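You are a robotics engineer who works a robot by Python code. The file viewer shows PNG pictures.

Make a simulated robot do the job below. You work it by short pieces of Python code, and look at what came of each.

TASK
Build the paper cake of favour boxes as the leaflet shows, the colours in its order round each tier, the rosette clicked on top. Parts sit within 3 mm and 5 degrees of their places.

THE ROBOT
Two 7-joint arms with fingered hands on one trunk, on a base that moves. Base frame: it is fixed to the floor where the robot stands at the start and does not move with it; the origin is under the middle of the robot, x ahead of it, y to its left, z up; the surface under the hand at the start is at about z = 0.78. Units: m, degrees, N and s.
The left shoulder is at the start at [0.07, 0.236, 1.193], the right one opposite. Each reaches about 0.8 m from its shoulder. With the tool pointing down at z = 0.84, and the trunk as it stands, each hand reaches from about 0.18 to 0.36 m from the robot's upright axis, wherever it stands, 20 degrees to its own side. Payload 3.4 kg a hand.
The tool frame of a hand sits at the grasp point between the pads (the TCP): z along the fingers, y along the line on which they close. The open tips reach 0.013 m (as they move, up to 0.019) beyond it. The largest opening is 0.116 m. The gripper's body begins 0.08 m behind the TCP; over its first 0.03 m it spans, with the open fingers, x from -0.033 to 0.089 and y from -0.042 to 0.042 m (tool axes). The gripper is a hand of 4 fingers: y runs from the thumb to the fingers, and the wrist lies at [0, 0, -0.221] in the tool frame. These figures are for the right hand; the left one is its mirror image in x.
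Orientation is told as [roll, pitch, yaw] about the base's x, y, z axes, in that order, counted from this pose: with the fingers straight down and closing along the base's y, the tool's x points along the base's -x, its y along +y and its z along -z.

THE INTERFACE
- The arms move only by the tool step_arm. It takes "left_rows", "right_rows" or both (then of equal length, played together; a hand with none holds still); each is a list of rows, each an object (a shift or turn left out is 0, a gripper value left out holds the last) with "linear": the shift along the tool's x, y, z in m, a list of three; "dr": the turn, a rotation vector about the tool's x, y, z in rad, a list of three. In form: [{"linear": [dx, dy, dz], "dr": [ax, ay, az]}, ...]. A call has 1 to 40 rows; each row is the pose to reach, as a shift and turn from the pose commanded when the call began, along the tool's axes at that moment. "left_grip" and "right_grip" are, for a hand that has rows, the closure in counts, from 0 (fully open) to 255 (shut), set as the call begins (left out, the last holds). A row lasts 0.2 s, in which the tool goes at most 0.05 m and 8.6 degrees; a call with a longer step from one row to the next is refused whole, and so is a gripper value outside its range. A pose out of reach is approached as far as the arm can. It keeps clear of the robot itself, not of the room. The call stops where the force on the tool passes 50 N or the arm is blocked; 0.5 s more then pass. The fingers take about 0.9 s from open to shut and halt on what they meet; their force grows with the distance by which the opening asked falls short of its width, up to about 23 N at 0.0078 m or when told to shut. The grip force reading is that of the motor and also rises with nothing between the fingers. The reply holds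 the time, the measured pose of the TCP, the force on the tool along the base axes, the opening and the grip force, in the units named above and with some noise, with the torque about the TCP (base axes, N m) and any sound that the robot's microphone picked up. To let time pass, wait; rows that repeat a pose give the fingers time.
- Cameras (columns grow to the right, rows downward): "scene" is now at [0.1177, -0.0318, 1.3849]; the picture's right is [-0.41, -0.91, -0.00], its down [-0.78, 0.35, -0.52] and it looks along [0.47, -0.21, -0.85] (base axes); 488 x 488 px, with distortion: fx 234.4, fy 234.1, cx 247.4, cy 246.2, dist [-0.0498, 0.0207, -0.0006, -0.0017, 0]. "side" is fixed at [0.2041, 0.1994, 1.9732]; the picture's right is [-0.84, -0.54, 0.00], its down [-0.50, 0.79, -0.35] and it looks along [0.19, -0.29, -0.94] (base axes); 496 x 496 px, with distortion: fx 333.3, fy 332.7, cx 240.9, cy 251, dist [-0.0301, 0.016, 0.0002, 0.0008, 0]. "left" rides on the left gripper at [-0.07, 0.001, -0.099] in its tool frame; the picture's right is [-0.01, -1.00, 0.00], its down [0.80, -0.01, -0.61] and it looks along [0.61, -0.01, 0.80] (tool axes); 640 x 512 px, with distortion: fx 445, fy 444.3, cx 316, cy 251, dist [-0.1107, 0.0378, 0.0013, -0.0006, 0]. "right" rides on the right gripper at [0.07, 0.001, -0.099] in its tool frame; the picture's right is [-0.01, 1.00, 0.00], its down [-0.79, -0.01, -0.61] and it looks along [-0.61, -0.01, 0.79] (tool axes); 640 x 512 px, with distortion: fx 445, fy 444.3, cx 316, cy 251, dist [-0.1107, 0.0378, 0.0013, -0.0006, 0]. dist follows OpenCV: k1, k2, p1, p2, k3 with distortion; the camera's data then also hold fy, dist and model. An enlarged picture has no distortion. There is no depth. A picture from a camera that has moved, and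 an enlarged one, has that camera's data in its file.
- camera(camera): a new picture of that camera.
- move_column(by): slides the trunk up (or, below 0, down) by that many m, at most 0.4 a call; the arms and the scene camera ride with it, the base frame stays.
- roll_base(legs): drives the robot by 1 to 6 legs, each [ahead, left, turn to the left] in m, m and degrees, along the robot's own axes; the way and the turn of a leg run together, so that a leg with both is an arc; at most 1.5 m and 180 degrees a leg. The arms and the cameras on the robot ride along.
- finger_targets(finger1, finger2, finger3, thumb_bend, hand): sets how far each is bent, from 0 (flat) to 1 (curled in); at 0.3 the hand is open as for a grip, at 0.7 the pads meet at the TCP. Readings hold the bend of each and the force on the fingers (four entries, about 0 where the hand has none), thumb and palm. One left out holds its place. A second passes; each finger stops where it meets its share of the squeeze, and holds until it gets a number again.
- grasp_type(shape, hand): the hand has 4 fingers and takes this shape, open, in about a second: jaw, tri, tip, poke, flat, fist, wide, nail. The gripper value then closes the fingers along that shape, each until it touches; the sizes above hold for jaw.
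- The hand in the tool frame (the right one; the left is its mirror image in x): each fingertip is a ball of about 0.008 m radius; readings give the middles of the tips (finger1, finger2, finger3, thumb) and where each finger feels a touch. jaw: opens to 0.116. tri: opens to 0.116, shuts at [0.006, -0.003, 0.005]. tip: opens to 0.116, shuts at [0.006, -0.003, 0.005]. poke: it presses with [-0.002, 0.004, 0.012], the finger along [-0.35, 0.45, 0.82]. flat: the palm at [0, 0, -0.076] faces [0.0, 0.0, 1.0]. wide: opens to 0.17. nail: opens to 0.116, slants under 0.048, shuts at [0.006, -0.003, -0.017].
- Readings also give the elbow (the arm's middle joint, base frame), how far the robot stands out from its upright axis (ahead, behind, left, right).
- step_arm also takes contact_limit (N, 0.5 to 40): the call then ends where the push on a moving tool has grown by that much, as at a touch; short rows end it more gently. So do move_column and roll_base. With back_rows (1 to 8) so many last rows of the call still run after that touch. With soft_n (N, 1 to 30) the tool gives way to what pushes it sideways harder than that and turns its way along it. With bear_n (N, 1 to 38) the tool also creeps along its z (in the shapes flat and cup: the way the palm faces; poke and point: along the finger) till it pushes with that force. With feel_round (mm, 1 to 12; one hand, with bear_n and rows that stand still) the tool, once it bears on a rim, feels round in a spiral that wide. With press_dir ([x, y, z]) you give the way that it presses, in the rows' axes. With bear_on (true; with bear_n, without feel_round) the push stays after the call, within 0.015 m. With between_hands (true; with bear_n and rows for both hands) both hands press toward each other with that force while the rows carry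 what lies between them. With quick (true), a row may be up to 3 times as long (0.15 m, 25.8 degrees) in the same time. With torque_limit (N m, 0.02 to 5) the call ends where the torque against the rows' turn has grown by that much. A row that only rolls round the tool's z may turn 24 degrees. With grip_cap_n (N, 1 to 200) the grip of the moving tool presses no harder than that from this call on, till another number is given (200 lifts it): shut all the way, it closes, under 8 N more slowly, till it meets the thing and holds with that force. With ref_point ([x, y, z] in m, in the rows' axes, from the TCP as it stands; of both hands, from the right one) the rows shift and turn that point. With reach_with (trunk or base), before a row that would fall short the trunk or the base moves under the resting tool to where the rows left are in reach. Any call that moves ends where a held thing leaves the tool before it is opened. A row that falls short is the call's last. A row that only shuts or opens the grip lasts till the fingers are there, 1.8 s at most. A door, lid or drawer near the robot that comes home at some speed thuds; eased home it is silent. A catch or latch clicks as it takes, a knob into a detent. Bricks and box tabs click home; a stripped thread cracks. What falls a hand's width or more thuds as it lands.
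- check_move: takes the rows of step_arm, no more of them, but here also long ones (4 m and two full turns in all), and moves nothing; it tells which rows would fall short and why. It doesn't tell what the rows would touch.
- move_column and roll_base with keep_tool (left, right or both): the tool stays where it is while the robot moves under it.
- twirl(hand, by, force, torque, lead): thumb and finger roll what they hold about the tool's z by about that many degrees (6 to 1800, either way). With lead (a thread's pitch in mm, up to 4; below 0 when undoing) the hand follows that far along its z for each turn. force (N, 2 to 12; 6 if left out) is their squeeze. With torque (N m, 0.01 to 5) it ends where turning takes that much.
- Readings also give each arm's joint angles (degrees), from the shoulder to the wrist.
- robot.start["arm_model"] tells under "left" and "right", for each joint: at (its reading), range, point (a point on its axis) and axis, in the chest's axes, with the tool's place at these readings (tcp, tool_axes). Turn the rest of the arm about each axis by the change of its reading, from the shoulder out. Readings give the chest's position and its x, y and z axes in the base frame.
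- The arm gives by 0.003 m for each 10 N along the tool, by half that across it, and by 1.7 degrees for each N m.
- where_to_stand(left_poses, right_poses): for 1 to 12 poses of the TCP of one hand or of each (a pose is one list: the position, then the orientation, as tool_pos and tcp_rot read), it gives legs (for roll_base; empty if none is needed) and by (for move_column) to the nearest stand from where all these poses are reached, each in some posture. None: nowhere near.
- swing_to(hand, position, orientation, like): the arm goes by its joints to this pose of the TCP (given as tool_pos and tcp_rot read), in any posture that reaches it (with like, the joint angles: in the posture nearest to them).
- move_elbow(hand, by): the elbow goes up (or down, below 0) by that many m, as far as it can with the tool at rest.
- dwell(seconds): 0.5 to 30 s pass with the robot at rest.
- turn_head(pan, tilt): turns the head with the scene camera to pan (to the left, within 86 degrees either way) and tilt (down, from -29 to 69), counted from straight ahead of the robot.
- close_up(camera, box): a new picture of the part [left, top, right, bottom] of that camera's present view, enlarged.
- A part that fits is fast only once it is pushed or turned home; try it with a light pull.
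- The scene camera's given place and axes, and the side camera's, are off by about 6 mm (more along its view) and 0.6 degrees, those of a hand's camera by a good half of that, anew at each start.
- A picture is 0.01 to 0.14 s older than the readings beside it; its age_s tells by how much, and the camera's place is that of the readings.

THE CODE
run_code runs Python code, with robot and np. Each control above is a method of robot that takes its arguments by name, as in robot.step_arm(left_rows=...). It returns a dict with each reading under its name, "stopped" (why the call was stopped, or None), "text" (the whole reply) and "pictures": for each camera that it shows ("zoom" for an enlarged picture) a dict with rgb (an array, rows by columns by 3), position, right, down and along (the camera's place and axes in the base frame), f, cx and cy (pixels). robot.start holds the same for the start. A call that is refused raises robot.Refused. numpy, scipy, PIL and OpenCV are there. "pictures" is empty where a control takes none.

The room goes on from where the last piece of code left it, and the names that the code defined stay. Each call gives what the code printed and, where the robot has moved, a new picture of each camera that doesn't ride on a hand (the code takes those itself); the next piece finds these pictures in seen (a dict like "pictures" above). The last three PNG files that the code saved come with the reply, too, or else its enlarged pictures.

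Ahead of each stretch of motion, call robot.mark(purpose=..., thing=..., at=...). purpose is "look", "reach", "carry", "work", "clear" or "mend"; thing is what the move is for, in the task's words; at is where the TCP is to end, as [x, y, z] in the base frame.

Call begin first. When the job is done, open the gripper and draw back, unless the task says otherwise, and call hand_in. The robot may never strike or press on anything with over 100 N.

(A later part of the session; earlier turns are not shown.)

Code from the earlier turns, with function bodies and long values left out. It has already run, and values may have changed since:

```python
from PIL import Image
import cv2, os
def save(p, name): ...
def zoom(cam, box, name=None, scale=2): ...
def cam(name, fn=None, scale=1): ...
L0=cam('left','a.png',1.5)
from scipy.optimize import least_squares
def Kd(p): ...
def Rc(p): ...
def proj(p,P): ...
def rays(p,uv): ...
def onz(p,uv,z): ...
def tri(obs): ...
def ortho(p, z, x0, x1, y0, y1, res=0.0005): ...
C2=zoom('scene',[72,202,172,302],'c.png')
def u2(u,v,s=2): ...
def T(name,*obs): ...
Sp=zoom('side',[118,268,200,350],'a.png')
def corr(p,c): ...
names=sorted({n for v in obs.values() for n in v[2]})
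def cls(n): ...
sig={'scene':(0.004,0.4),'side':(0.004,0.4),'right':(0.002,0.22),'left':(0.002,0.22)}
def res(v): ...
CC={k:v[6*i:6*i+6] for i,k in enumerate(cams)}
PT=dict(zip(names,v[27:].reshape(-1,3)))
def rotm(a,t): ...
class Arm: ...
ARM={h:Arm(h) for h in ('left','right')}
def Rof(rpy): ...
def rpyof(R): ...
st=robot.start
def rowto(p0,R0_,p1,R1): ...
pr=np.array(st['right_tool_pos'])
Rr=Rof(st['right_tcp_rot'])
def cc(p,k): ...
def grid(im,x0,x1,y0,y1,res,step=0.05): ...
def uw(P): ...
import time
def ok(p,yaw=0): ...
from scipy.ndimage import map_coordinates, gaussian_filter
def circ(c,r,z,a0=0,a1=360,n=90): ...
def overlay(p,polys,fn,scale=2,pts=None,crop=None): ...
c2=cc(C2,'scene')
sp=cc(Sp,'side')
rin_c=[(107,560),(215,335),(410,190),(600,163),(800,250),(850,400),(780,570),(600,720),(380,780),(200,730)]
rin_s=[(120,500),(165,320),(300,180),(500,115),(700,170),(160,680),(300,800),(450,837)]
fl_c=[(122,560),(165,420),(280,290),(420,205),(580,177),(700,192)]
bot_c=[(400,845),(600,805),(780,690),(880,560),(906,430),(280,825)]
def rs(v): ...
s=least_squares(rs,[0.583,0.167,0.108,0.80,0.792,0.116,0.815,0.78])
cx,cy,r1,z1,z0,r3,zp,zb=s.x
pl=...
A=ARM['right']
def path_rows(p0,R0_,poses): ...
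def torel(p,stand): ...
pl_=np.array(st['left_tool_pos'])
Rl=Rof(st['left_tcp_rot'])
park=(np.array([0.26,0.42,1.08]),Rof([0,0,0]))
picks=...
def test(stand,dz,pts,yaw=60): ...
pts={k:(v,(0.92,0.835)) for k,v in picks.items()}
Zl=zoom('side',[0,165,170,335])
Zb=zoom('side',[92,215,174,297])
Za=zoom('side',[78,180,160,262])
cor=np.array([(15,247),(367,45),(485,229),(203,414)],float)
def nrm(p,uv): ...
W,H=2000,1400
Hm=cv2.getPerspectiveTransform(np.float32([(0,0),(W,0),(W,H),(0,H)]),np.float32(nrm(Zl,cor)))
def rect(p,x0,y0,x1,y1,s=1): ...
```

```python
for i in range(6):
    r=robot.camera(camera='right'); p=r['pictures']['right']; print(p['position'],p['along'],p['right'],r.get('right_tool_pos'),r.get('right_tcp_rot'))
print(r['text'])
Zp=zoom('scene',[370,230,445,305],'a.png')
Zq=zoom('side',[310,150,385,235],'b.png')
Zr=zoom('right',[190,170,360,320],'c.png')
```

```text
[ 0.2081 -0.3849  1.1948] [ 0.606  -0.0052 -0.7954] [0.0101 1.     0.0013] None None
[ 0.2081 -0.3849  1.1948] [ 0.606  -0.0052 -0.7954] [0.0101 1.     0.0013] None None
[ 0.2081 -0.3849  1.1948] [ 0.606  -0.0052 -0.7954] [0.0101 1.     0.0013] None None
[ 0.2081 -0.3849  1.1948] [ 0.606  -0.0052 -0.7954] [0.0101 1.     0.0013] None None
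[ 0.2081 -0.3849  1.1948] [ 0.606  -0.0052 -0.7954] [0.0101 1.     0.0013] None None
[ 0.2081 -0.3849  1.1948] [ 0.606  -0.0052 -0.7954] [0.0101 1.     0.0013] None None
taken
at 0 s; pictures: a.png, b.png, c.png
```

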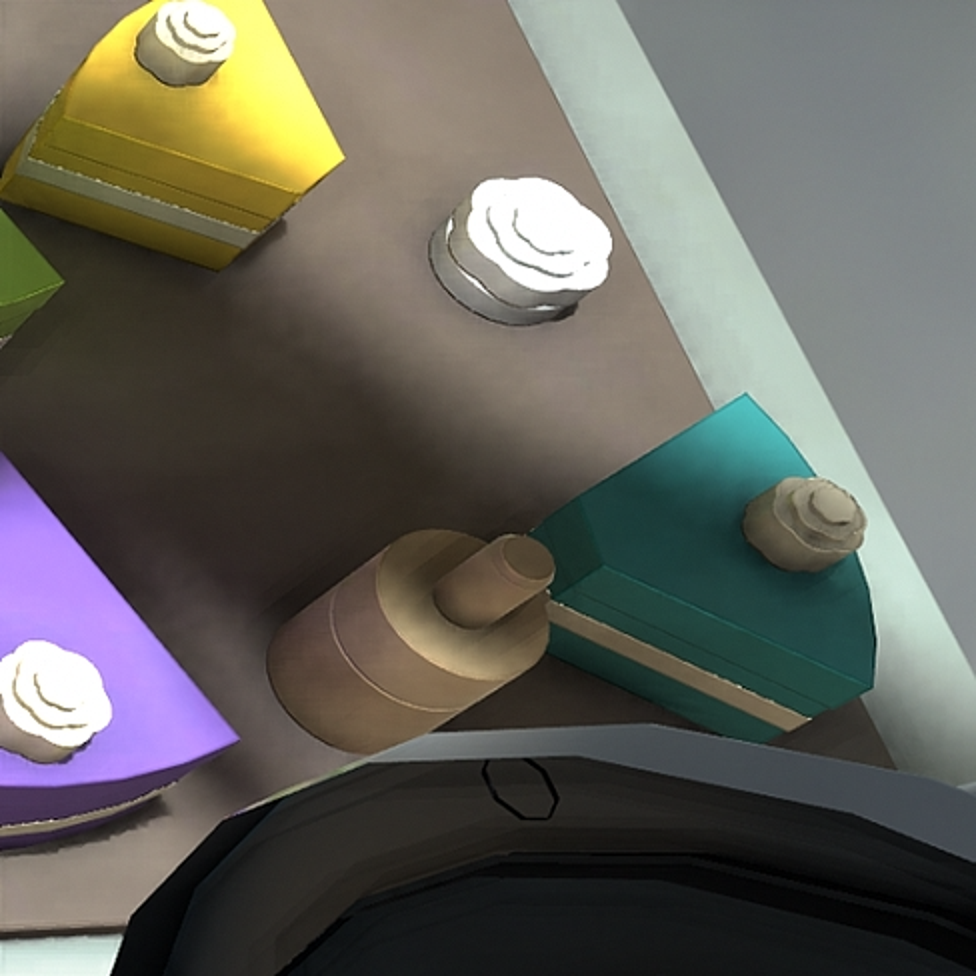

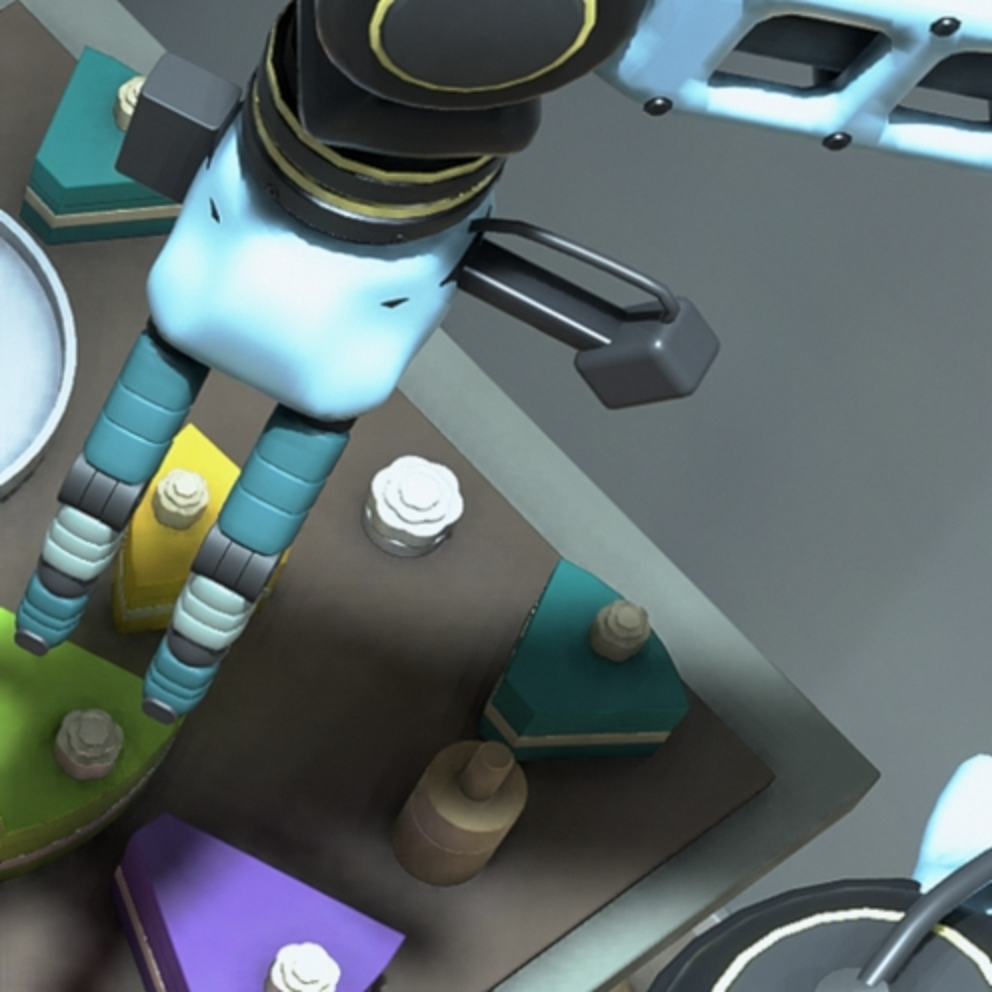

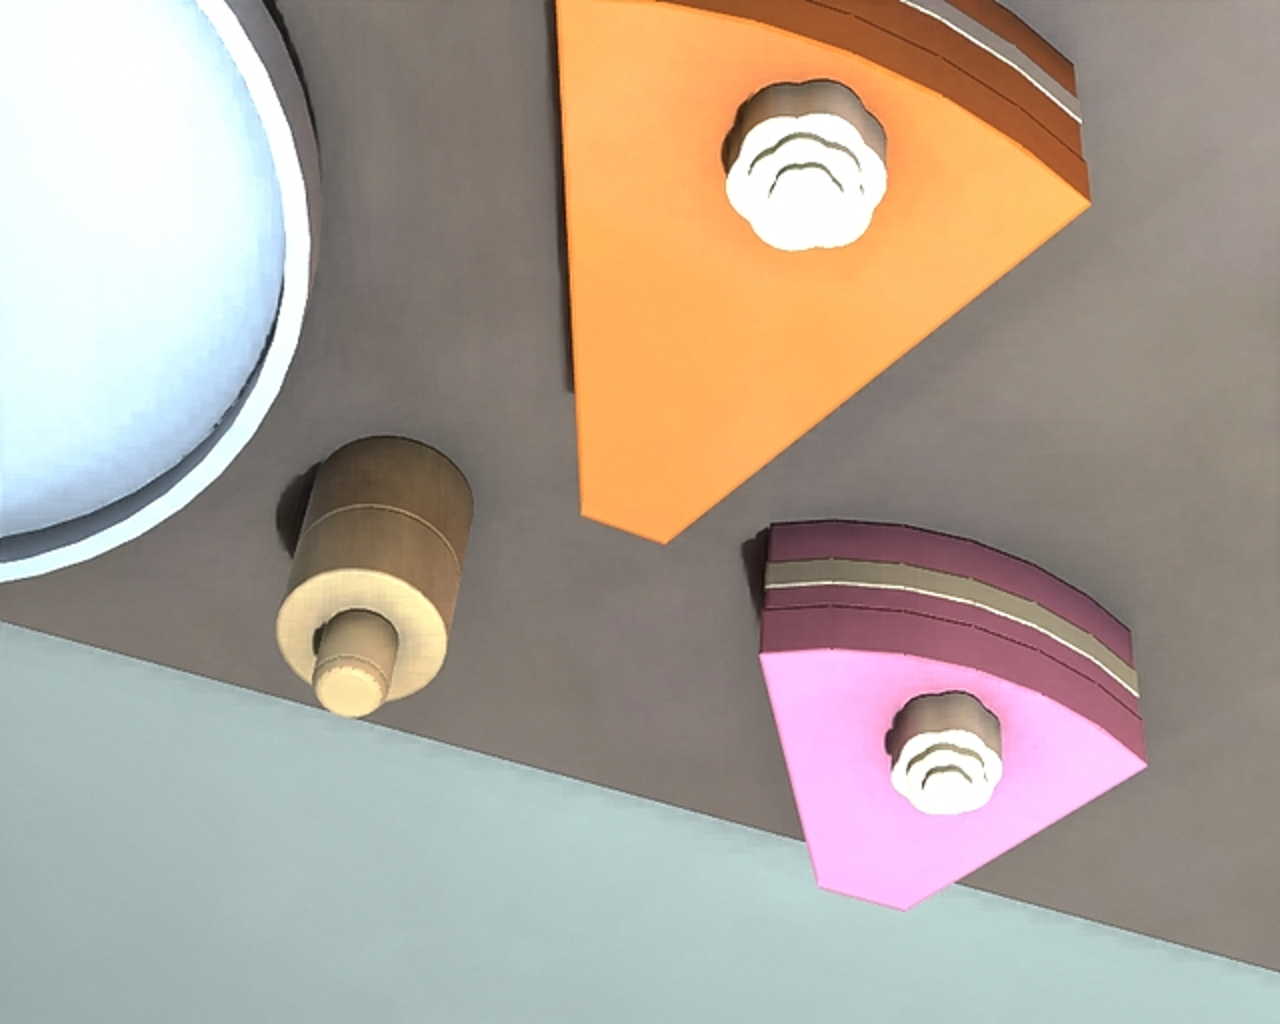

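```python
def Rz(a):
    a=np.radians(a); return np.array([[np.cos(a),-np.sin(a),0],[np.sin(a),np.cos(a),0],[0,0,1]])
# wedge shape, origin at the ring's centre, x along the axis: tip (a,+-b), outer corners (c,+-d), radius e on the axis
SH={'B':np.array([0.0169,0.007,0.0982,0.0402,0.1062]),'s':np.array([0.0131,0.0076,0.0587,0.034,0.0678])}
def outline(sh,n=12):
    a,b,c,d,e=sh; t=np.linspace(0.08,0.92,n)[:,None]; P=[];N=[]
    def seg(p,q,t):
        p=np.array(p);q=np.array(q); v=(q-p)/np.linalg.norm(q-p); P.append(p+(q-p)*t); N.append(np.tile([v[1],-v[0]],(len(t),1)))
    seg((a,-b),(c,-d),t); seg((c,d),(a,b),t); seg((a,b),(a,-b),np.linspace(0.2,0.8,4)[:,None])
    s=e-c; R=(d*d+s*s)/(2*s); h=np.arcsin(d/R); an=np.linspace(-0.9*h,0.9*h,n)
    P.append(np.c_[e-R+R*np.cos(an),R*np.sin(an)]); N.append(np.c_[np.cos(an),np.sin(an)])
    P=np.vstack(P);N=np.vstack(N); return np.c_[P,np.zeros(len(P))],np.c_[N,np.zeros(len(N))]
def wpoly(sh):
    a,b,c,d,e=sh; s=e-c; R=(d*d+s*s)/(2*s); h=np.arcsin(d/R); an=np.linspace(-h,h,13)
    P=np.vstack([[a,b],[a,-b],np.c_[e-R+R*np.cos(an),R*np.sin(an)],[a,b]]); return np.c_[P,np.zeros(len(P))]
def place(P,x,y,z,al): return P@Rz(al).T+[x,y,z]
def fimg(p):
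    if '_f' not in p: p['_f']=gaussian_filter(np.asarray(p['rgb']).astype(np.float32),(0.6,0.6,0))
    return p['_f']
def samp(im,uv): return np.stack([map_coordinates(im[:,:,k],[uv[...,1],uv[...,0]],order=1,mode='nearest') for k in range(3)],-1)
def find_edges(p,im,P,N,w,Tg=None,colcheck=True,mask=None,first=0.45):
    uv=proj(p,P); T_=np.cross([0,0,1.],N) if Tg is None else Tg
    t=proj(p,P+T_*1e-4)-uv; t/=np.linalg.norm(t,axis=1)[:,None]; n=np.c_[t[:,1],-t[:,0]]
    o=proj(p,P+N*1e-4)-uv; n*=np.sign((n*o).sum(1))[:,None]
    s=np.arange(-w-1,w+1.01,0.25)
    C=sum(samp(im,uv[:,None]+n[:,None]*s[None,:,None]+t[:,None]*k) for k in (-1.5,-0.75,0,0.75,1.5))/5
    g=np.linalg.norm(C[:,4:]-C[:,:-4],axis=2); sg=s[2:-2]
    q=np.zeros_like(uv); okk=np.zeros(len(P),bool); ins=np.zeros((len(P),3))
    H_,W_=im.shape[:2]; depth=(P-p['position'])@np.array(p['along'])
    for i in range(len(P)):
        gi=g[i]; m=gi.max()
        if m<6 or depth[i]<0.02 or not(w+3<uv[i,0]<W_-w-3 and w+3<uv[i,1]<H_-w-3): continue
        pk=[j for j in range(1,len(gi)-1) if gi[j]>=gi[j-1] and gi[j]>gi[j+1] and gi[j]>first*m]
        if not pk: continue
        j=pk[0]; d=0.5*(gi[j-1]-gi[j+1])/(gi[j-1]-2*gi[j]+gi[j+1]); q[i]=uv[i]+n[i]*(sg[j]+0.25*d); okk[i]=True
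        ins[i]=samp(im,(q[i]-n[i]*3.5)[None])[0]
    if mask is not None: okk&=mask
    if colcheck and okk.sum()>5:
        ch=(ins+10)/(ins+10).sum(1)[:,None]; med=np.median(ch[okk],0); okk&=np.linalg.norm(ch-med,axis=1)<0.075
    return q,n,okk
WZ={}
for o in sorted({n.split('.')[0] for n in names if cls(n) in 'Bs'}):
    TL,TR,OL,OR=[PT[o+'.'+k][:2] for k in ('TL','TR','OL','OR')]
    ax=(OL+OR)/2-(TL+TR)/2; al=np.degrees(np.arctan2(ax[1],ax[0])); k=cls(o+'.')
    c=(TL+TR)/2-SH[k][0]*ax/np.linalg.norm(ax); WZ[o]=np.r_[c,al]
zp=cc(Zp,'scene'); zq=cc(Zq,'side')
for nm,pts_ in (('t2 scene',onz(zp,[u2(575,497),u2(606,563),u2(747,393),u2(875,686)],0.8195)),('t2 side',onz(zq,[u2(512,673),u2(536,706),u2(561,558),u2(688,705)],0.8195)),('t1 side',onz(zq,[u2(34,160),u2(55,187),u2(86,45)],0.8195))): print(nm,pts_[:,:2].ravel())
```

```text
t2 scene [ 0.1852 -0.5414  0.171  -0.5359  0.1891 -0.5937  0.1281 -0.5653]
t2 side [ 0.1836 -0.5454  0.1713 -0.5385  0.189  -0.5941  0.1284 -0.5662]
t1 side [ 0.4175 -0.6392  0.4058 -0.6332  0.4252 -0.6923]
at 0 s; pictures: none, as the robot has not moved
```

```python
def mk(tip,al,k): return np.r_[np.array(tip)-SH[k][0]*np.array([np.cos(np.radians(al)),np.sin(np.radians(al))]),al]
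WZ['t2']=mk((0.1778,-0.5403),-115.8,'s'); WZ['t1']=mk((0.4117,-0.6362),-117,'s')
kind=lambda o:'B' if o[0].isupper() else 's'
ZT={'B':0.8257,'s':0.8195}
PICS=[]
for k,bs in {'scene':[[228,195,312,279],[228,240,312,324],[285,180,369,264],[305,222,389,306],[362,215,446,299]],
             'side':[[235,180,318,263],[245,225,328,308],[275,190,358,273],[298,150,381,233]],
             'right':[[60,0,310,200],[230,130,430,320],[380,0,640,210],[360,130,540,300]],
             'left':[[315,60,545,240],[470,0,640,150]]}.items():
    for b in bs: PICS.append((k,zoom(k,b)))
def bundle(PICS,WZ,SH,ZT,CC,ws=(6,4,2.5),fit_shape=True,verbose=True,sigs=sig):
    on=list(WZ); cams=[k for k in CC]
    def unpack(v):
        i=0; c={}
        for k in cams: c[k]=v[i:i+6]; i+=6
        sh={'B':v[i:i+5],'s':v[i+5:i+10]}; z={'B':v[i+10],'s':v[i+11]}; i+=12
        return c,sh,z,{o:v[i+3*j:i+3*j+3] for j,o in enumerate(on)}
    v=np.r_[np.concatenate([CC[k] for k in cams]),SH['B'],SH['s'],ZT['B'],ZT['s'],np.concatenate([WZ[o] for o in on])]
    v0=v.copy()
    for w in ws:
        c,sh,z,W_=unpack(v); M=[]
        for ip,(k,p) in enumerate(PICS):
            q=corr(p,c[k]); im=fimg(p)
            for o in on:
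                P,N=outline(sh[kind(o)]); Pw=place(P,*W_[o][:2],z[kind(o)],W_[o][2]); Nw=N@Rz(W_[o][2]).T
                e,n,okk=find_edges(q,im,Pw,Nw,w)
                if okk.sum()>=14: M.append((ip,o,e[okk],n[okk],okk))
        def res(v):
            c,sh,z,W_=unpack(v); Ps={k:outline(sh[k])[0] for k in 'Bs'}; Q=[corr(p,c[k]) for k,p in PICS]; r=[]
            for ip,o,e,n,okk in M:
                r.append(((proj(Q[ip],place(Ps[kind(o)][okk],*W_[o][:2],z[kind(o)],W_[o][2]))-e)*n).sum(1)/0.5)
            for k in cams: r.append(c[k][:3]/sigs[k][0]/np.array([1,1,1.5])); r.append(c[k][3:]/np.radians(sigs[k][1]))
            r.append([(sh['B'][0]-0.0169)/1e-5,(sh['s'][0]-0.0131)/1e-5]); r.append((v-v0)[6*len(cams)+12:]*0.1)
            return np.concatenate(r)
        s=least_squares(res,v,loss='cauchy',x_scale='jac',max_nfev=12); v=s.x
        if verbose: print('w',w,'n',len(s.fun),'med',np.median(np.abs(s.fun))*0.5)
    return unpack(v),M
t0=time.time()
(CC2,SH2,ZT2,WZ2),M=bundle(PICS,WZ,SH,ZT,CC)
print(time.time()-t0)
for k in CC2: print(k,CC2[k][:3]*1000,np.degrees(CC2[k][3:]))
print(ZT2)
for k in 'Bs':
    a,b,c,d,e=SH2[k]; print(k,SH2[k]*1000,'half angle',np.degrees(np.arctan2(d-b,c-a)),'R',(d*d+(e-c)**2)/(2*(e-c)))
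for o in WZ2: print(o,WZ2[o],sum(m[1]==o for m in M))
def show(p,k,fn,W_=None,scale=2,extra=[]):
    W_=W_ or WZ; q=cc(p,k); polys=[]
    for o in W_:
        P=place(wpoly(SH[kind(o)]),*W_[o][:2],ZT[kind(o)],W_[o][2])
        D=(P-q['position'])@Rc(q).T
        if (D[:,2]>0.02).all() and (np.abs(D[:,:2]/D[:,2:])<1.3).all(): polys.append(P)
    overlay(q,polys+extra,fn,scale)
CC,SH,ZT,WZ=CC2,SH2,ZT2,WZ2
show(PICS[3][1],'scene','a.png'); show(PICS[11][1],'right','b.png',scale=1.5); show(PICS[8][1],'side','c.png')
```

```text
w 6 n 1954 med 0.20597540436140332
w 4 n 1947 med 0.13604183321758803
w 2.5 n 1936 med 0.13600658252835496
20.054397583007812
scene [-2.4806  4.2649 11.8342] [-0.1759 -0.5047 -0.3971]
side [ 0.3529 -5.3819 -4.8304] [ 0.0464 -0.2681  0.0422]
right [-1.1526  0.9357 -0.3956] [ 0.3517  0.0744 -0.0721]
left [ 1.0818 -1.0106  1.1811] [ 0.0219 -0.1663  0.0846]
{'B': np.float64(0.825524142973724), 's': np.float64(0.8193127101005112)}
B [ 15.4859   6.8546  96.1685  40.2999 104.1526] half angle 22.515434260881555 R 0.10569968568235137
s [13.1002  8.0037 58.146  33.9935 67.19  ] half angle 29.98342660755975 R 0.06840696352415468
G1 [  0.3839  -0.1505 158.912 ] 5
G2 [  0.3738  -0.4702 158.9122] 6
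O1 [ 0.421  -0.2317 61.6875] 2
O2 [  0.4957  -0.4399 155.4113] 4
P1 [  0.4462  -0.2824 158.8968] 9
P2 [  0.3114  -0.3383 158.9437] 4
V1 [ 0.2739 -0.2726 73.0747] 7
V2 [  0.2751  -0.4323 158.9412] 4
p1 [  0.5644  -0.2148 158.8006] 2
p2 [  0.5779  -0.4032 158.9993] 4
y1 [  0.5337  -0.2946 158.8559] 3
y2 [ 0.2566 -0.5527 12.211 ] 4
t2 [   0.1833   -0.5173 -116.1325] 3
t1 [  0.3886  -0.6029 -85.0912] 0
at 0 s; pictures: a.png, b.png, c.png
```

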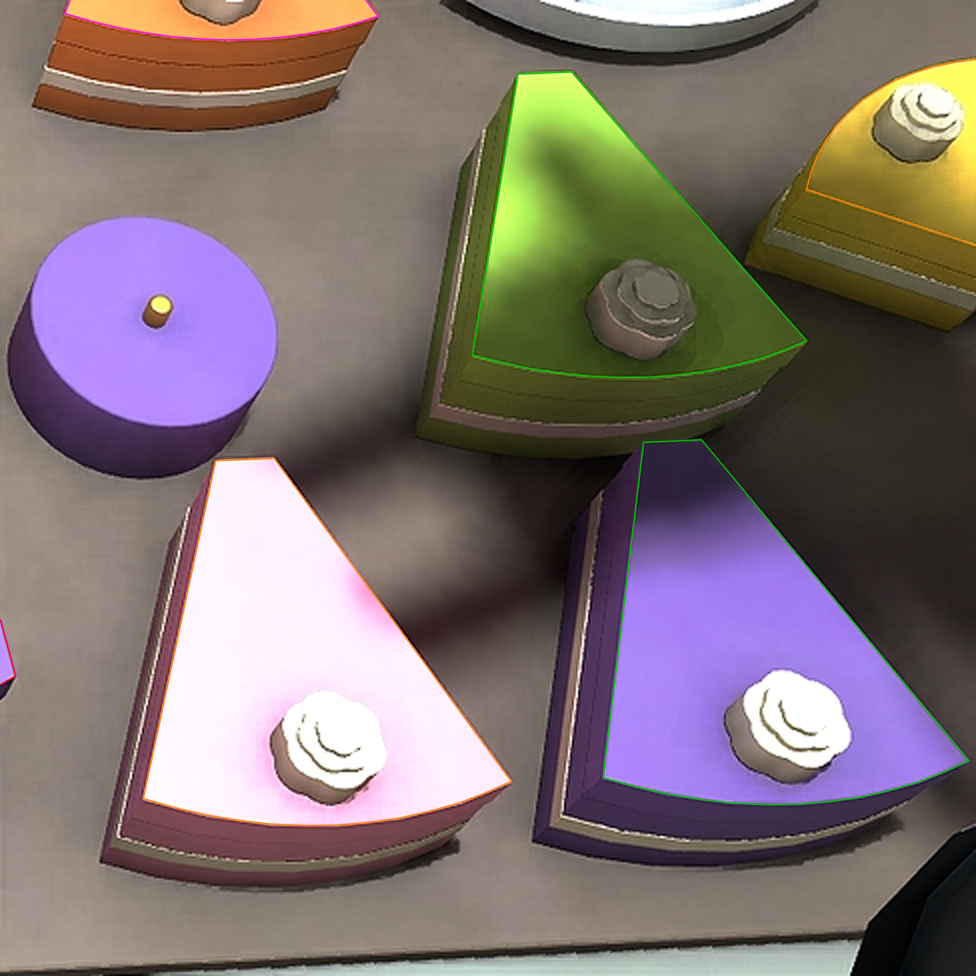

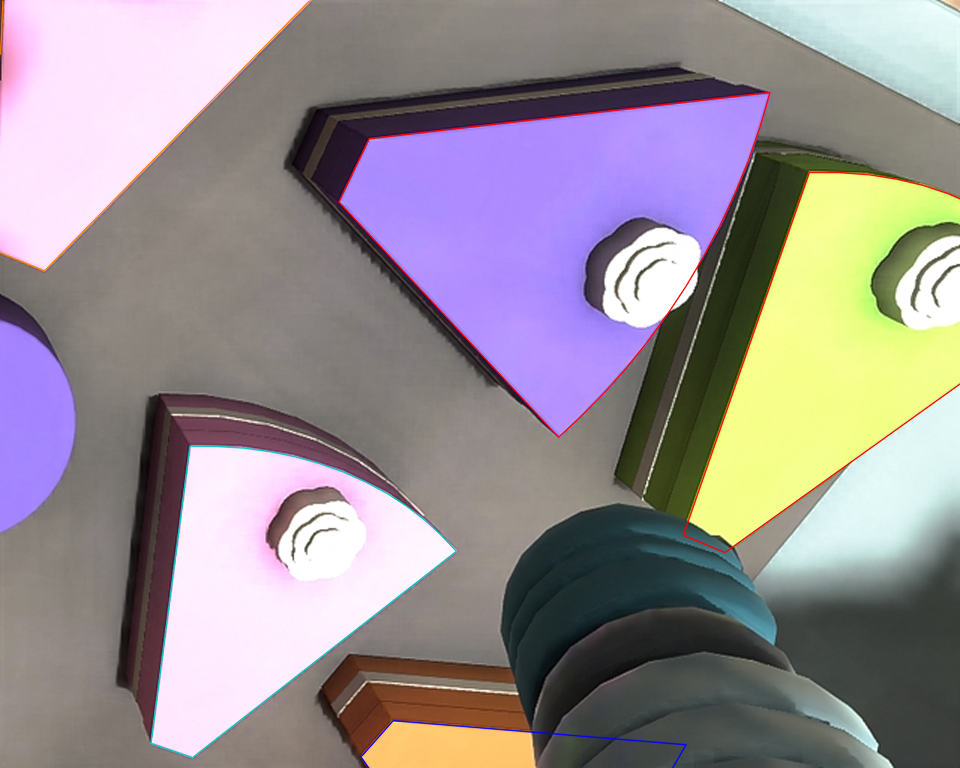

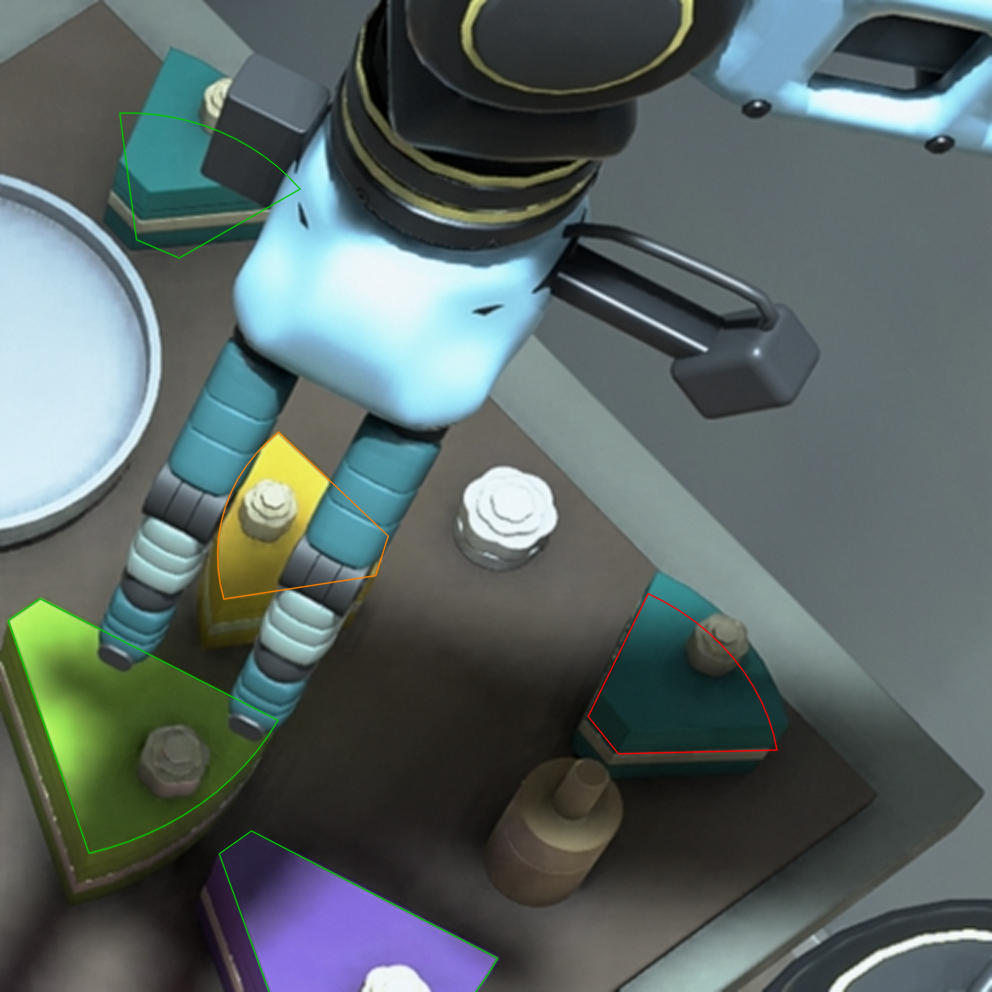

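```python
WZ['t2']=mk((0.1778,-0.5403),-115.8,'s'); WZ['t1']=mk((0.4117,-0.6362),-117,'s')
# move the origin to the apex of the two sides
for k,h in (('B',22.5),('s',30)):
    a,b,c,d,e=SH[k]; sft=b/np.tan(np.radians(h))-a
    SH[k]=np.array([a+sft,b,c+sft,d,e+sft])
    for o in WZ:
        if kind(o)==k: WZ[o][:2]-=sft*np.array([np.cos(np.radians(WZ[o][2])),np.sin(np.radians(WZ[o][2]))])
print(SH)
def gn(res,v,it=6,c=1.5,h=None):
    v=np.array(v,float); h=np.full(len(v),1e-6) if h is None else h
    for _ in range(it):
        r,nd=res(v); J=np.array([(res(v+np.eye(len(v))[i]*h[i])[0]-r)/h[i] for i in range(len(v))]).T
        w=np.ones(len(r)); w[:nd]=1/np.sqrt(1+(r[:nd]/c)**2)
        v=v-np.linalg.lstsq(J*w[:,None],r*w,rcond=None)[0]
    return v,res(v)[0],np.linalg.pinv((J*w[:,None]).T@(J*w[:,None]))
def knob(o,rk,r,h):
    c=place(np.array([[rk,0,0]]),*WZ[o][:2],0,WZ[o][2])[0]; z=ZT[kind(o)]
    return [circ(c,r,z),circ(c,r,z+h)]
zr=cc(Zr,'right'); zp=cc(Zp,'scene'); zq=cc(Zq,'side')
def post(c,r,h,rp,hp,z0=0.7816): return [circ(c,r,z0),circ(c,r,z0+h),circ(c,rp,z0+h),circ(c,rp,z0+h+hp)]
print(onz(zr,[u2(363,635),u2(277,625),u2(447,645)],0.8193), onz(zr,[u2(351,690)],0.834),onz(zp,[u2(465,604)],0.8255),onz(zq,[u2(476,789)],0.8255))
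overlay(zr,knob('O2',0.090,0.0105,0.011)+knob('p2',0.055,0.0085,0.011)+post((0.507,-0.4785),0.0125,0.0375,0.0055,0.014),'a.png')
overlay(zp,knob('V2',0.090,0.0105,0.011)+knob('y2',0.055,0.0085,0.011)+post((0.1755,-0.4955),0.0155,0.044,0.006,0.022),'b.png')
_=overlay(zq,knob('G2',0.090,0.0105,0.011)+knob('y2',0.055,0.0085,0.011)+post((0.1755,-0.4955),0.0155,0.044,0.006,0.022),'c.png')
```

```text
{'B': array([0.0165, 0.0069, 0.0972, 0.0403, 0.1052]), 's': array([0.0139, 0.008 , 0.0589, 0.034 , 0.068 ])}
[[ 0.5071 -0.4774  0.8193]
 [ 0.5049 -0.4909  0.8193]
 [ 0.5093 -0.4642  0.8193]] [[ 0.5064 -0.477   0.834 ]] [[ 0.175  -0.4975  0.8255]] [[ 0.1748 -0.4956  0.8255]]
at 0 s; pictures: a.png, b.png, c.png
```

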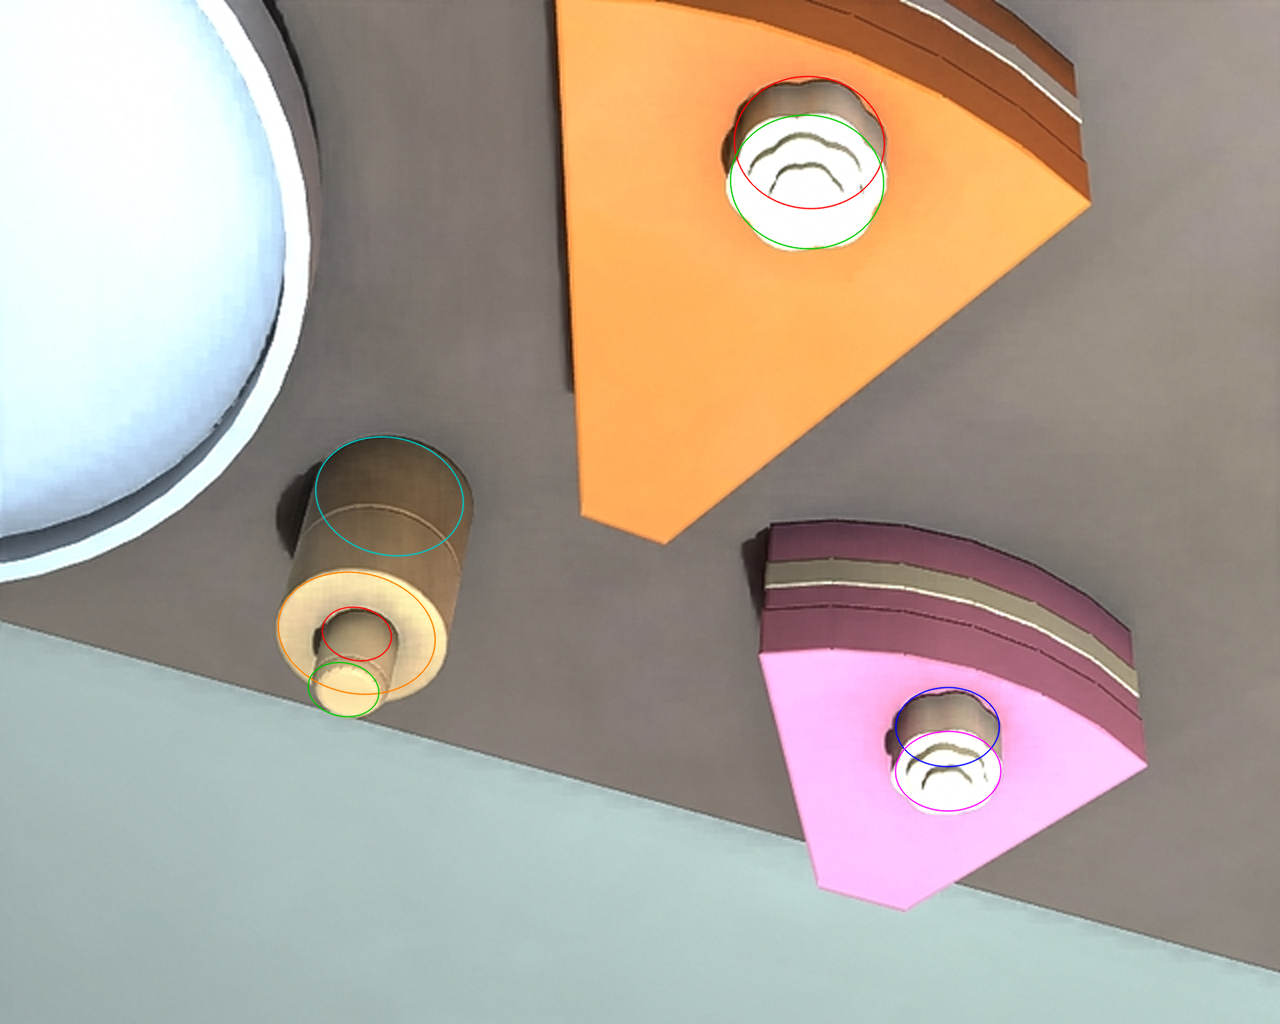

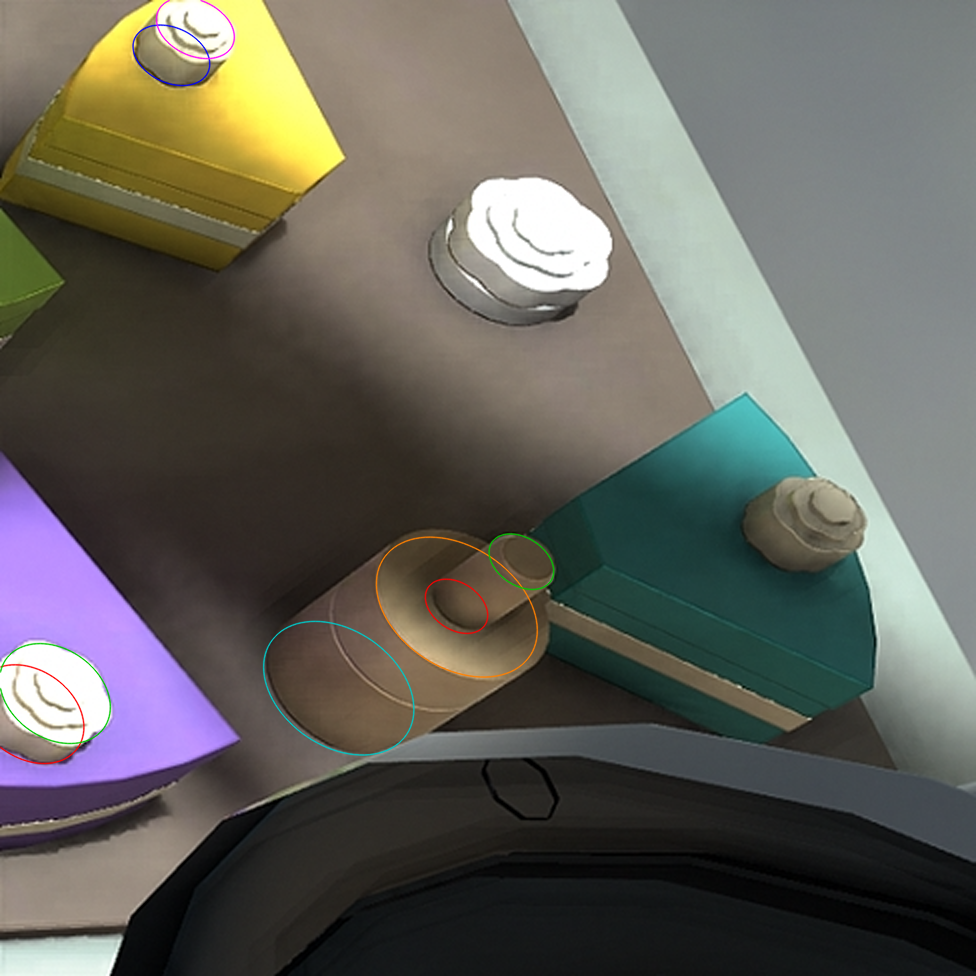

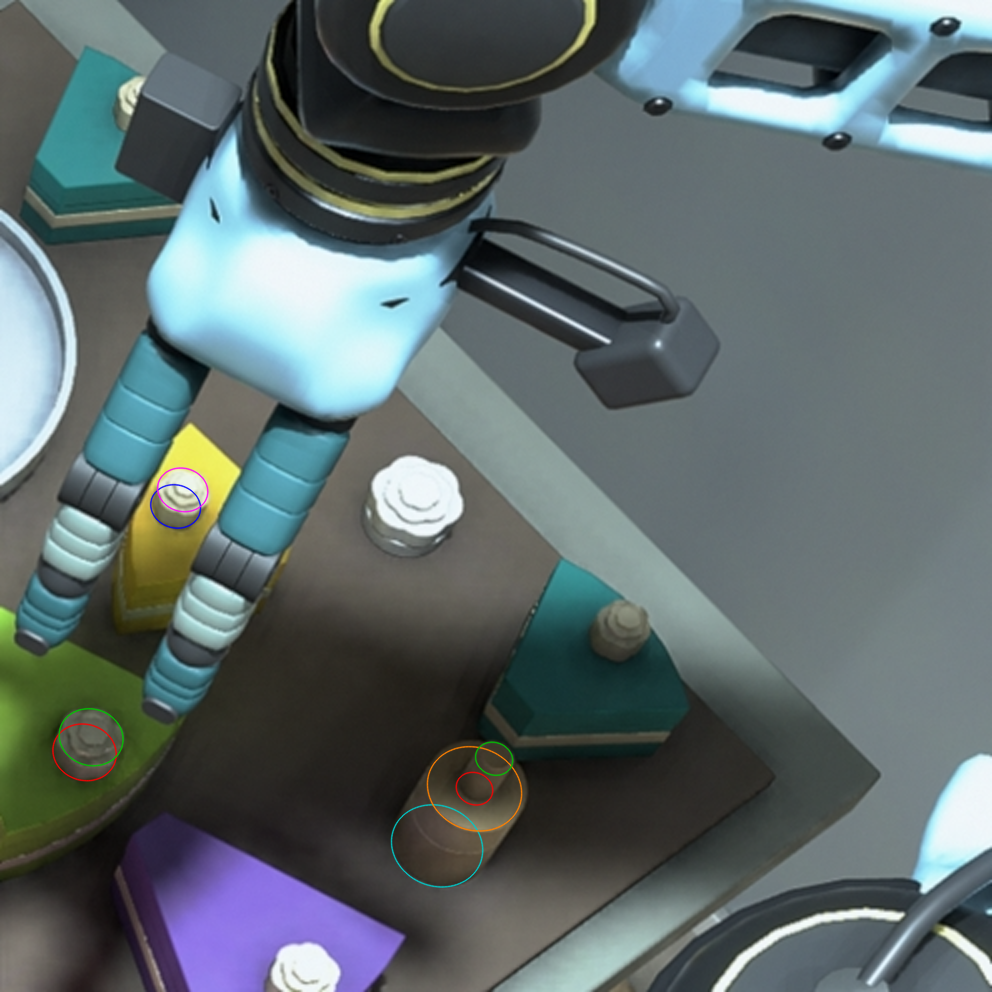

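```python
sd=cc(seen['side'],'side')
for z in (0,0.4,0.8,1.1): print('shelf corner',z,uw(onz(sd,[(85,362),(95,398),(0,460)],z))[:,:2].ravel())
print('right wall',uw(onz(L0,[u2(520,690,1.5),u2(745,430,1.5)],0.0)), uw(onz(sd,[(430,365),(495,435)],0.0)))
print('visible floor',uw(onz(sd,[(0,495),(250,495)],0.0)),uw(onz(sd,[(0,495),(250,495)],1.0)))
def ease_times(L,acc=2.5):
    # row positions along a path of L full-speed rows, easing in and out
    if L<1e-9: return np.array([0.])
    ta=min(acc,np.sqrt(L*acc)); vm=ta/acc; T_=L/vm+ta; n=max(1,int(np.ceil(T_-1e-6))); t=np.arange(1,n+1)*T_/n
    return np.where(t<ta,0.5*t*t/acc,np.where(t>T_-ta,L-0.5*(T_-t)**2/acc,0.5*ta*vm+(t-ta)*vm))
def plan(wps,v=0.042,w=7.8,blend=0.03,acc=2.5,vs=None):
    # wps: [x,y,z,yaw(,roll,pitch)], the first is the start; corners are rounded
    W_=np.array([list(q)+[0]*(6-len(q)) for q in wps],float); n=len(W_)
    vs=[v]*(n-1) if vs is None else vs; bl=blend if np.ndim(blend) else [blend]*n
    D=[W_[0]]; V=[vs[0]]
    def line(a,b,vv):
        for t in np.linspace(0,1,30)[1:]: D.append(a+(b-a)*t); V.append(vv)
    cur=W_[0]
    for i in range(1,n-1):
        la=np.linalg.norm(W_[i,:3]-W_[i-1,:3])+1e-9; lb=np.linalg.norm(W_[i+1,:3]-W_[i,:3])+1e-9
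        a=W_[i]+(W_[i-1]-W_[i])*min(0.5,bl[i]/la); b=W_[i]+(W_[i+1]-W_[i])*min(0.5,bl[i]/lb)
        line(cur,a,vs[i-1])
        for t in np.linspace(0,1,30)[1:]: D.append((1-t)**2*a+2*t*(1-t)*W_[i]+t*t*b); V.append(vs[i-1]*(1-t)+vs[i]*t)
        cur=b
    line(cur,W_[-1],vs[-1]); D=np.array(D); V=np.array(V)
    dd=np.diff(D,axis=0); s=np.r_[0,np.cumsum(np.maximum(np.linalg.norm(dd[:,:3],axis=1)/V[1:],np.linalg.norm(dd[:,3:],axis=1)/w)+1e-12)]
    tt=ease_times(s[-1],acc); return np.array([np.interp(tt,s,D[:,k]) for k in range(6)]).T
def pose6(q): return np.array(q[:3]),Rof([q[4],q[5],q[3]])
def rows_of(q0,Q):
    p0,R0_=pose6(q0); return [rowto(p0,R0_,*pose6(q)) for q in Q]
qr=np.r_[pr,0,0.1,0.1]; ql=np.r_[pl_,0,0.1,0.1]
POST1=np.array([0.1755,-0.4962])
Qr=plan([qr,[0.19,-0.48,0.95,-90],[*POST1,0.885,-90]],blend=0.05)
Ql=plan([ql,[0.39,0.22,1.07,0],[0.24,0.42,1.08,0]],blend=0.15,v=0.045)
print(len(Qr),len(Ql))
n=max(len(Qr),len(Ql)); pad=lambda Q,n:np.vstack([Q]+[Q[-1:]]*(n-len(Q)))
r=robot.check_move(left_rows=rows_of(ql,pad(Ql,n)),right_rows=rows_of(qr,pad(Qr,n))); print(r['text'])
```

```text
shelf corner 0 [0.7017 0.9441 0.4991 0.9867 0.5257 1.5308]
shelf corner 0.4 [0.5843 0.8053 0.4226 0.8394 0.4439 1.2735]
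shelf corner 0.8 [0.4668 0.6666 0.3461 0.692  0.362  1.0162]
shelf corner 1.1 [0.3788 0.5625 0.2887 0.5815 0.3006 0.8232]
right wall [[-1.5885 -0.8881  0.    ]
 [-0.2624 -0.8739  0.    ]] [[-0.4676 -0.6244  0.    ]
 [-0.9152 -0.6385  0.    ]]
visible floor [[ 0.3796  1.5889 -0.    ]
 [-0.3627  0.567  -0.    ]] [[ 0.2487  0.9163  1.    ]
 [-0.1186  0.4106  1.    ]]
16 15
every row is in reach
left fingertips at the last pose, as now bent (base frame): [[0.257, 0.487, 1.073], [0.219, 0.487, 1.073], [0.219, 0.355, 1.073], [0.257, 0.355, 1.073]]
right fingertips at the last pose, as now bent (base frame): [[0.24, -0.476, 0.882], [0.24, -0.514, 0.882], [0.108, -0.514, 0.881], [0.108, -0.476, 0.881]]
at 0 s; pictures: scene, side
```

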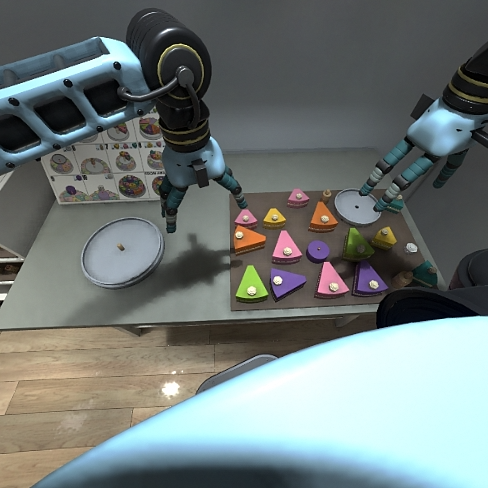

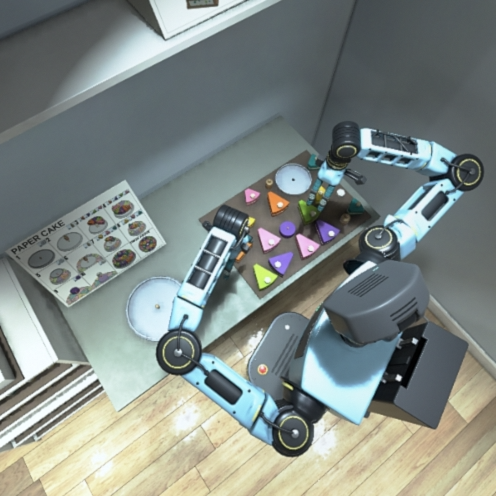

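```python
LOG=[]; LAST={}
def brief(r,h='right'):
    global LAST
    LAST=r
    print('t',r['t'],'stop',r['stopped'],'pos',r[h+'_tool_pos'],'rot',r[h+'_tcp_rot'],'F',r[h+'_ft_force'],'T',r[h+'_torque'],'w',r[h+'_width'],'gf',r[h+'_finger_force'])
    print('   q',r[h+'_joint angles'],'elbow',r[h+'_elbow'],'chest',r['chest position'],'ff',r[h+'_finger forces'])
    known=('t:','left_','right_','trunk','robot x','stands','chest','head')
    for l in r['text'].split('\n'):
        if l and not l.startswith(known): print('   >>',l)
Ql=plan([ql,[0.39,0.22,1.07,0],[0.27,0.38,1.08,0]],blend=0.15,v=0.04)
n=max(len(Qr),len(Ql))
robot.mark(purpose='reach',thing='big centre post',at=[*POST1,0.82])
r=robot.step_arm(left_rows=rows_of(ql,pad(Ql,n)),right_rows=rows_of(qr,pad(Qr,n)),right_grip=170)
print(r['text']); LAST=r
H1=cam('right','a.png',1.5); print({k:v for k,v in H1.items() if k!='rgb'})
```

```text
t: 3.9
left_tool_pos: [0.2665, 0.3821, 1.0763]
left_tcp_rot: [-0.1, -0.1, 0.0]
left_ft_force: [0.8, 0.1, 0.6]
left_torque: [0.0, -0.03, 0.02]
left_width: 0.1159
left_finger_force: 0.0
left_shape: jaw
left_bend: [0.3, 0.3, 0.3, 0.3]
left_finger forces: [0.0, 0.1, 0.0, 0.0, 0.0, 0.0]
left_fingertips: [[-0.0193, 0.0657, 0.0051], [0.0184, 0.0664, 0.0053], [0.0181, -0.0661, 0.0056], [-0.0189, -0.067, 0.0054]]
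left_joint angles: [101.2, 108.2, -75.1, 136.8, -73.1, 109.6, -58.8]
left_elbow: [0.0114, 0.5051, 1.1905]
right_tool_pos: [0.172, -0.4951, 0.8846]
right_tcp_rot: [-0.1, 0.2, -90.0]
right_ft_force: [0.1, 0.4, 0.7]
right_torque: [-0.01, 0.0, 0.02]
right_width: 0.0388
right_finger_force: 0.0
right_shape: jaw
right_bend: [0.57, 0.57, 0.57, 0.56]
right_finger forces: [0.1, 0.1, 0.1, 0.0, 0.0, 0.0]
right_fingertips: [[0.0186, 0.0271, 0.0049], [-0.0192, 0.0264, 0.0049], [-0.0195, -0.0283, 0.0044], [0.019, -0.0274, 0.0047]]
right_joint angles: [54.8, 133.6, -92.3, 131.2, 90.3, -53.2, -3.1]
right_elbow: [-0.0697, -0.4552, 1.288]
left joints allow a turn about the tool's z of: [110.0, -230.0]
right joints allow a turn about the tool's z of: [170.0, -170.0]
trunk travel left (down, up): [-0.7, 0.24]
robot x, y, heading: [-0.0017, -0.0022, 0.2]
stands out: [0.363, 0.263, 0.57, 0.536]
chest position: [0.0014, -0.0004, 1.1921]
chest axes: [[1.0, 0.0, -0.0002], [0.0, 1.0, 0.0], [0.0002, 0.0, 1.0]]
head pan, tilt: [-24.3, 58.5]
{'position': array([ 0.1733, -0.425 ,  0.9846]), 'right': array([ 1.    , -0.0087, -0.0004]), 'down': array([-0.0066, -0.7961,  0.6052]), 'along': array([-0.0056, -0.6052, -0.7961]), 'f': 445.0, 'cx': 316.0, 'cy': 251.0, 'fy': 444.3, 'dist': array([-0.1107,  0.0378,  0.0013, -0.0006,  0.    ]), 'model': 'radial', 'age_s': 0.041}
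at 4 s; pictures: scene, side, a.png
```

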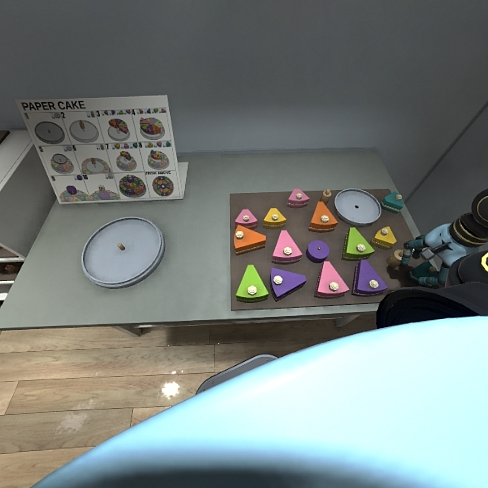

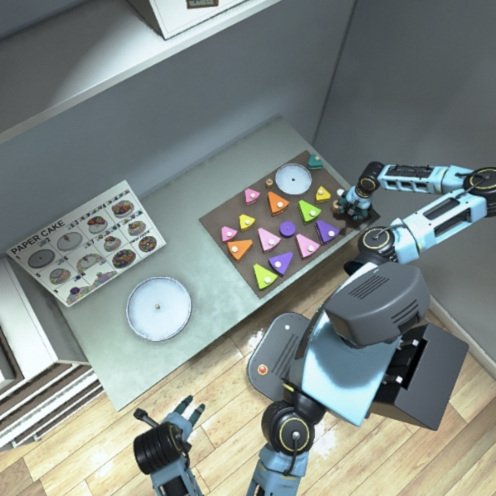

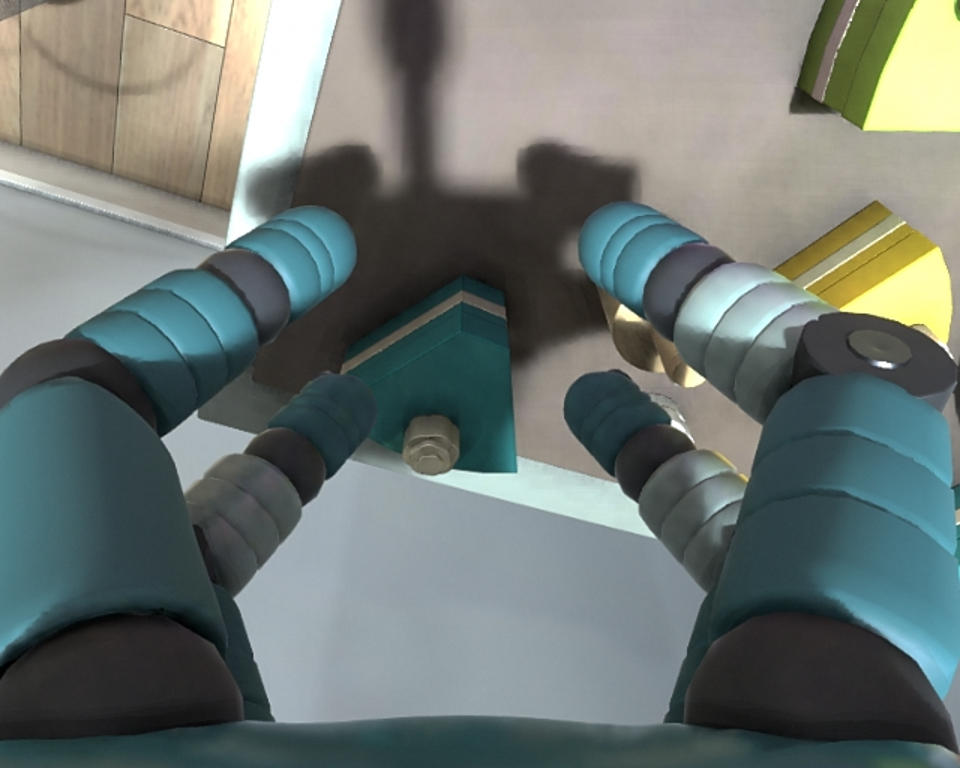

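```python
Zp2=zoom('scene',[365,215,450,300],'a.png')
Zq2=zoom('side',[305,160,388,243],'b.png')
Zh2=zoom('right',[340,130,560,320],'c.png',scale=1) 
```

```text
at 4 s; pictures: a.png, b.png, c.png
```

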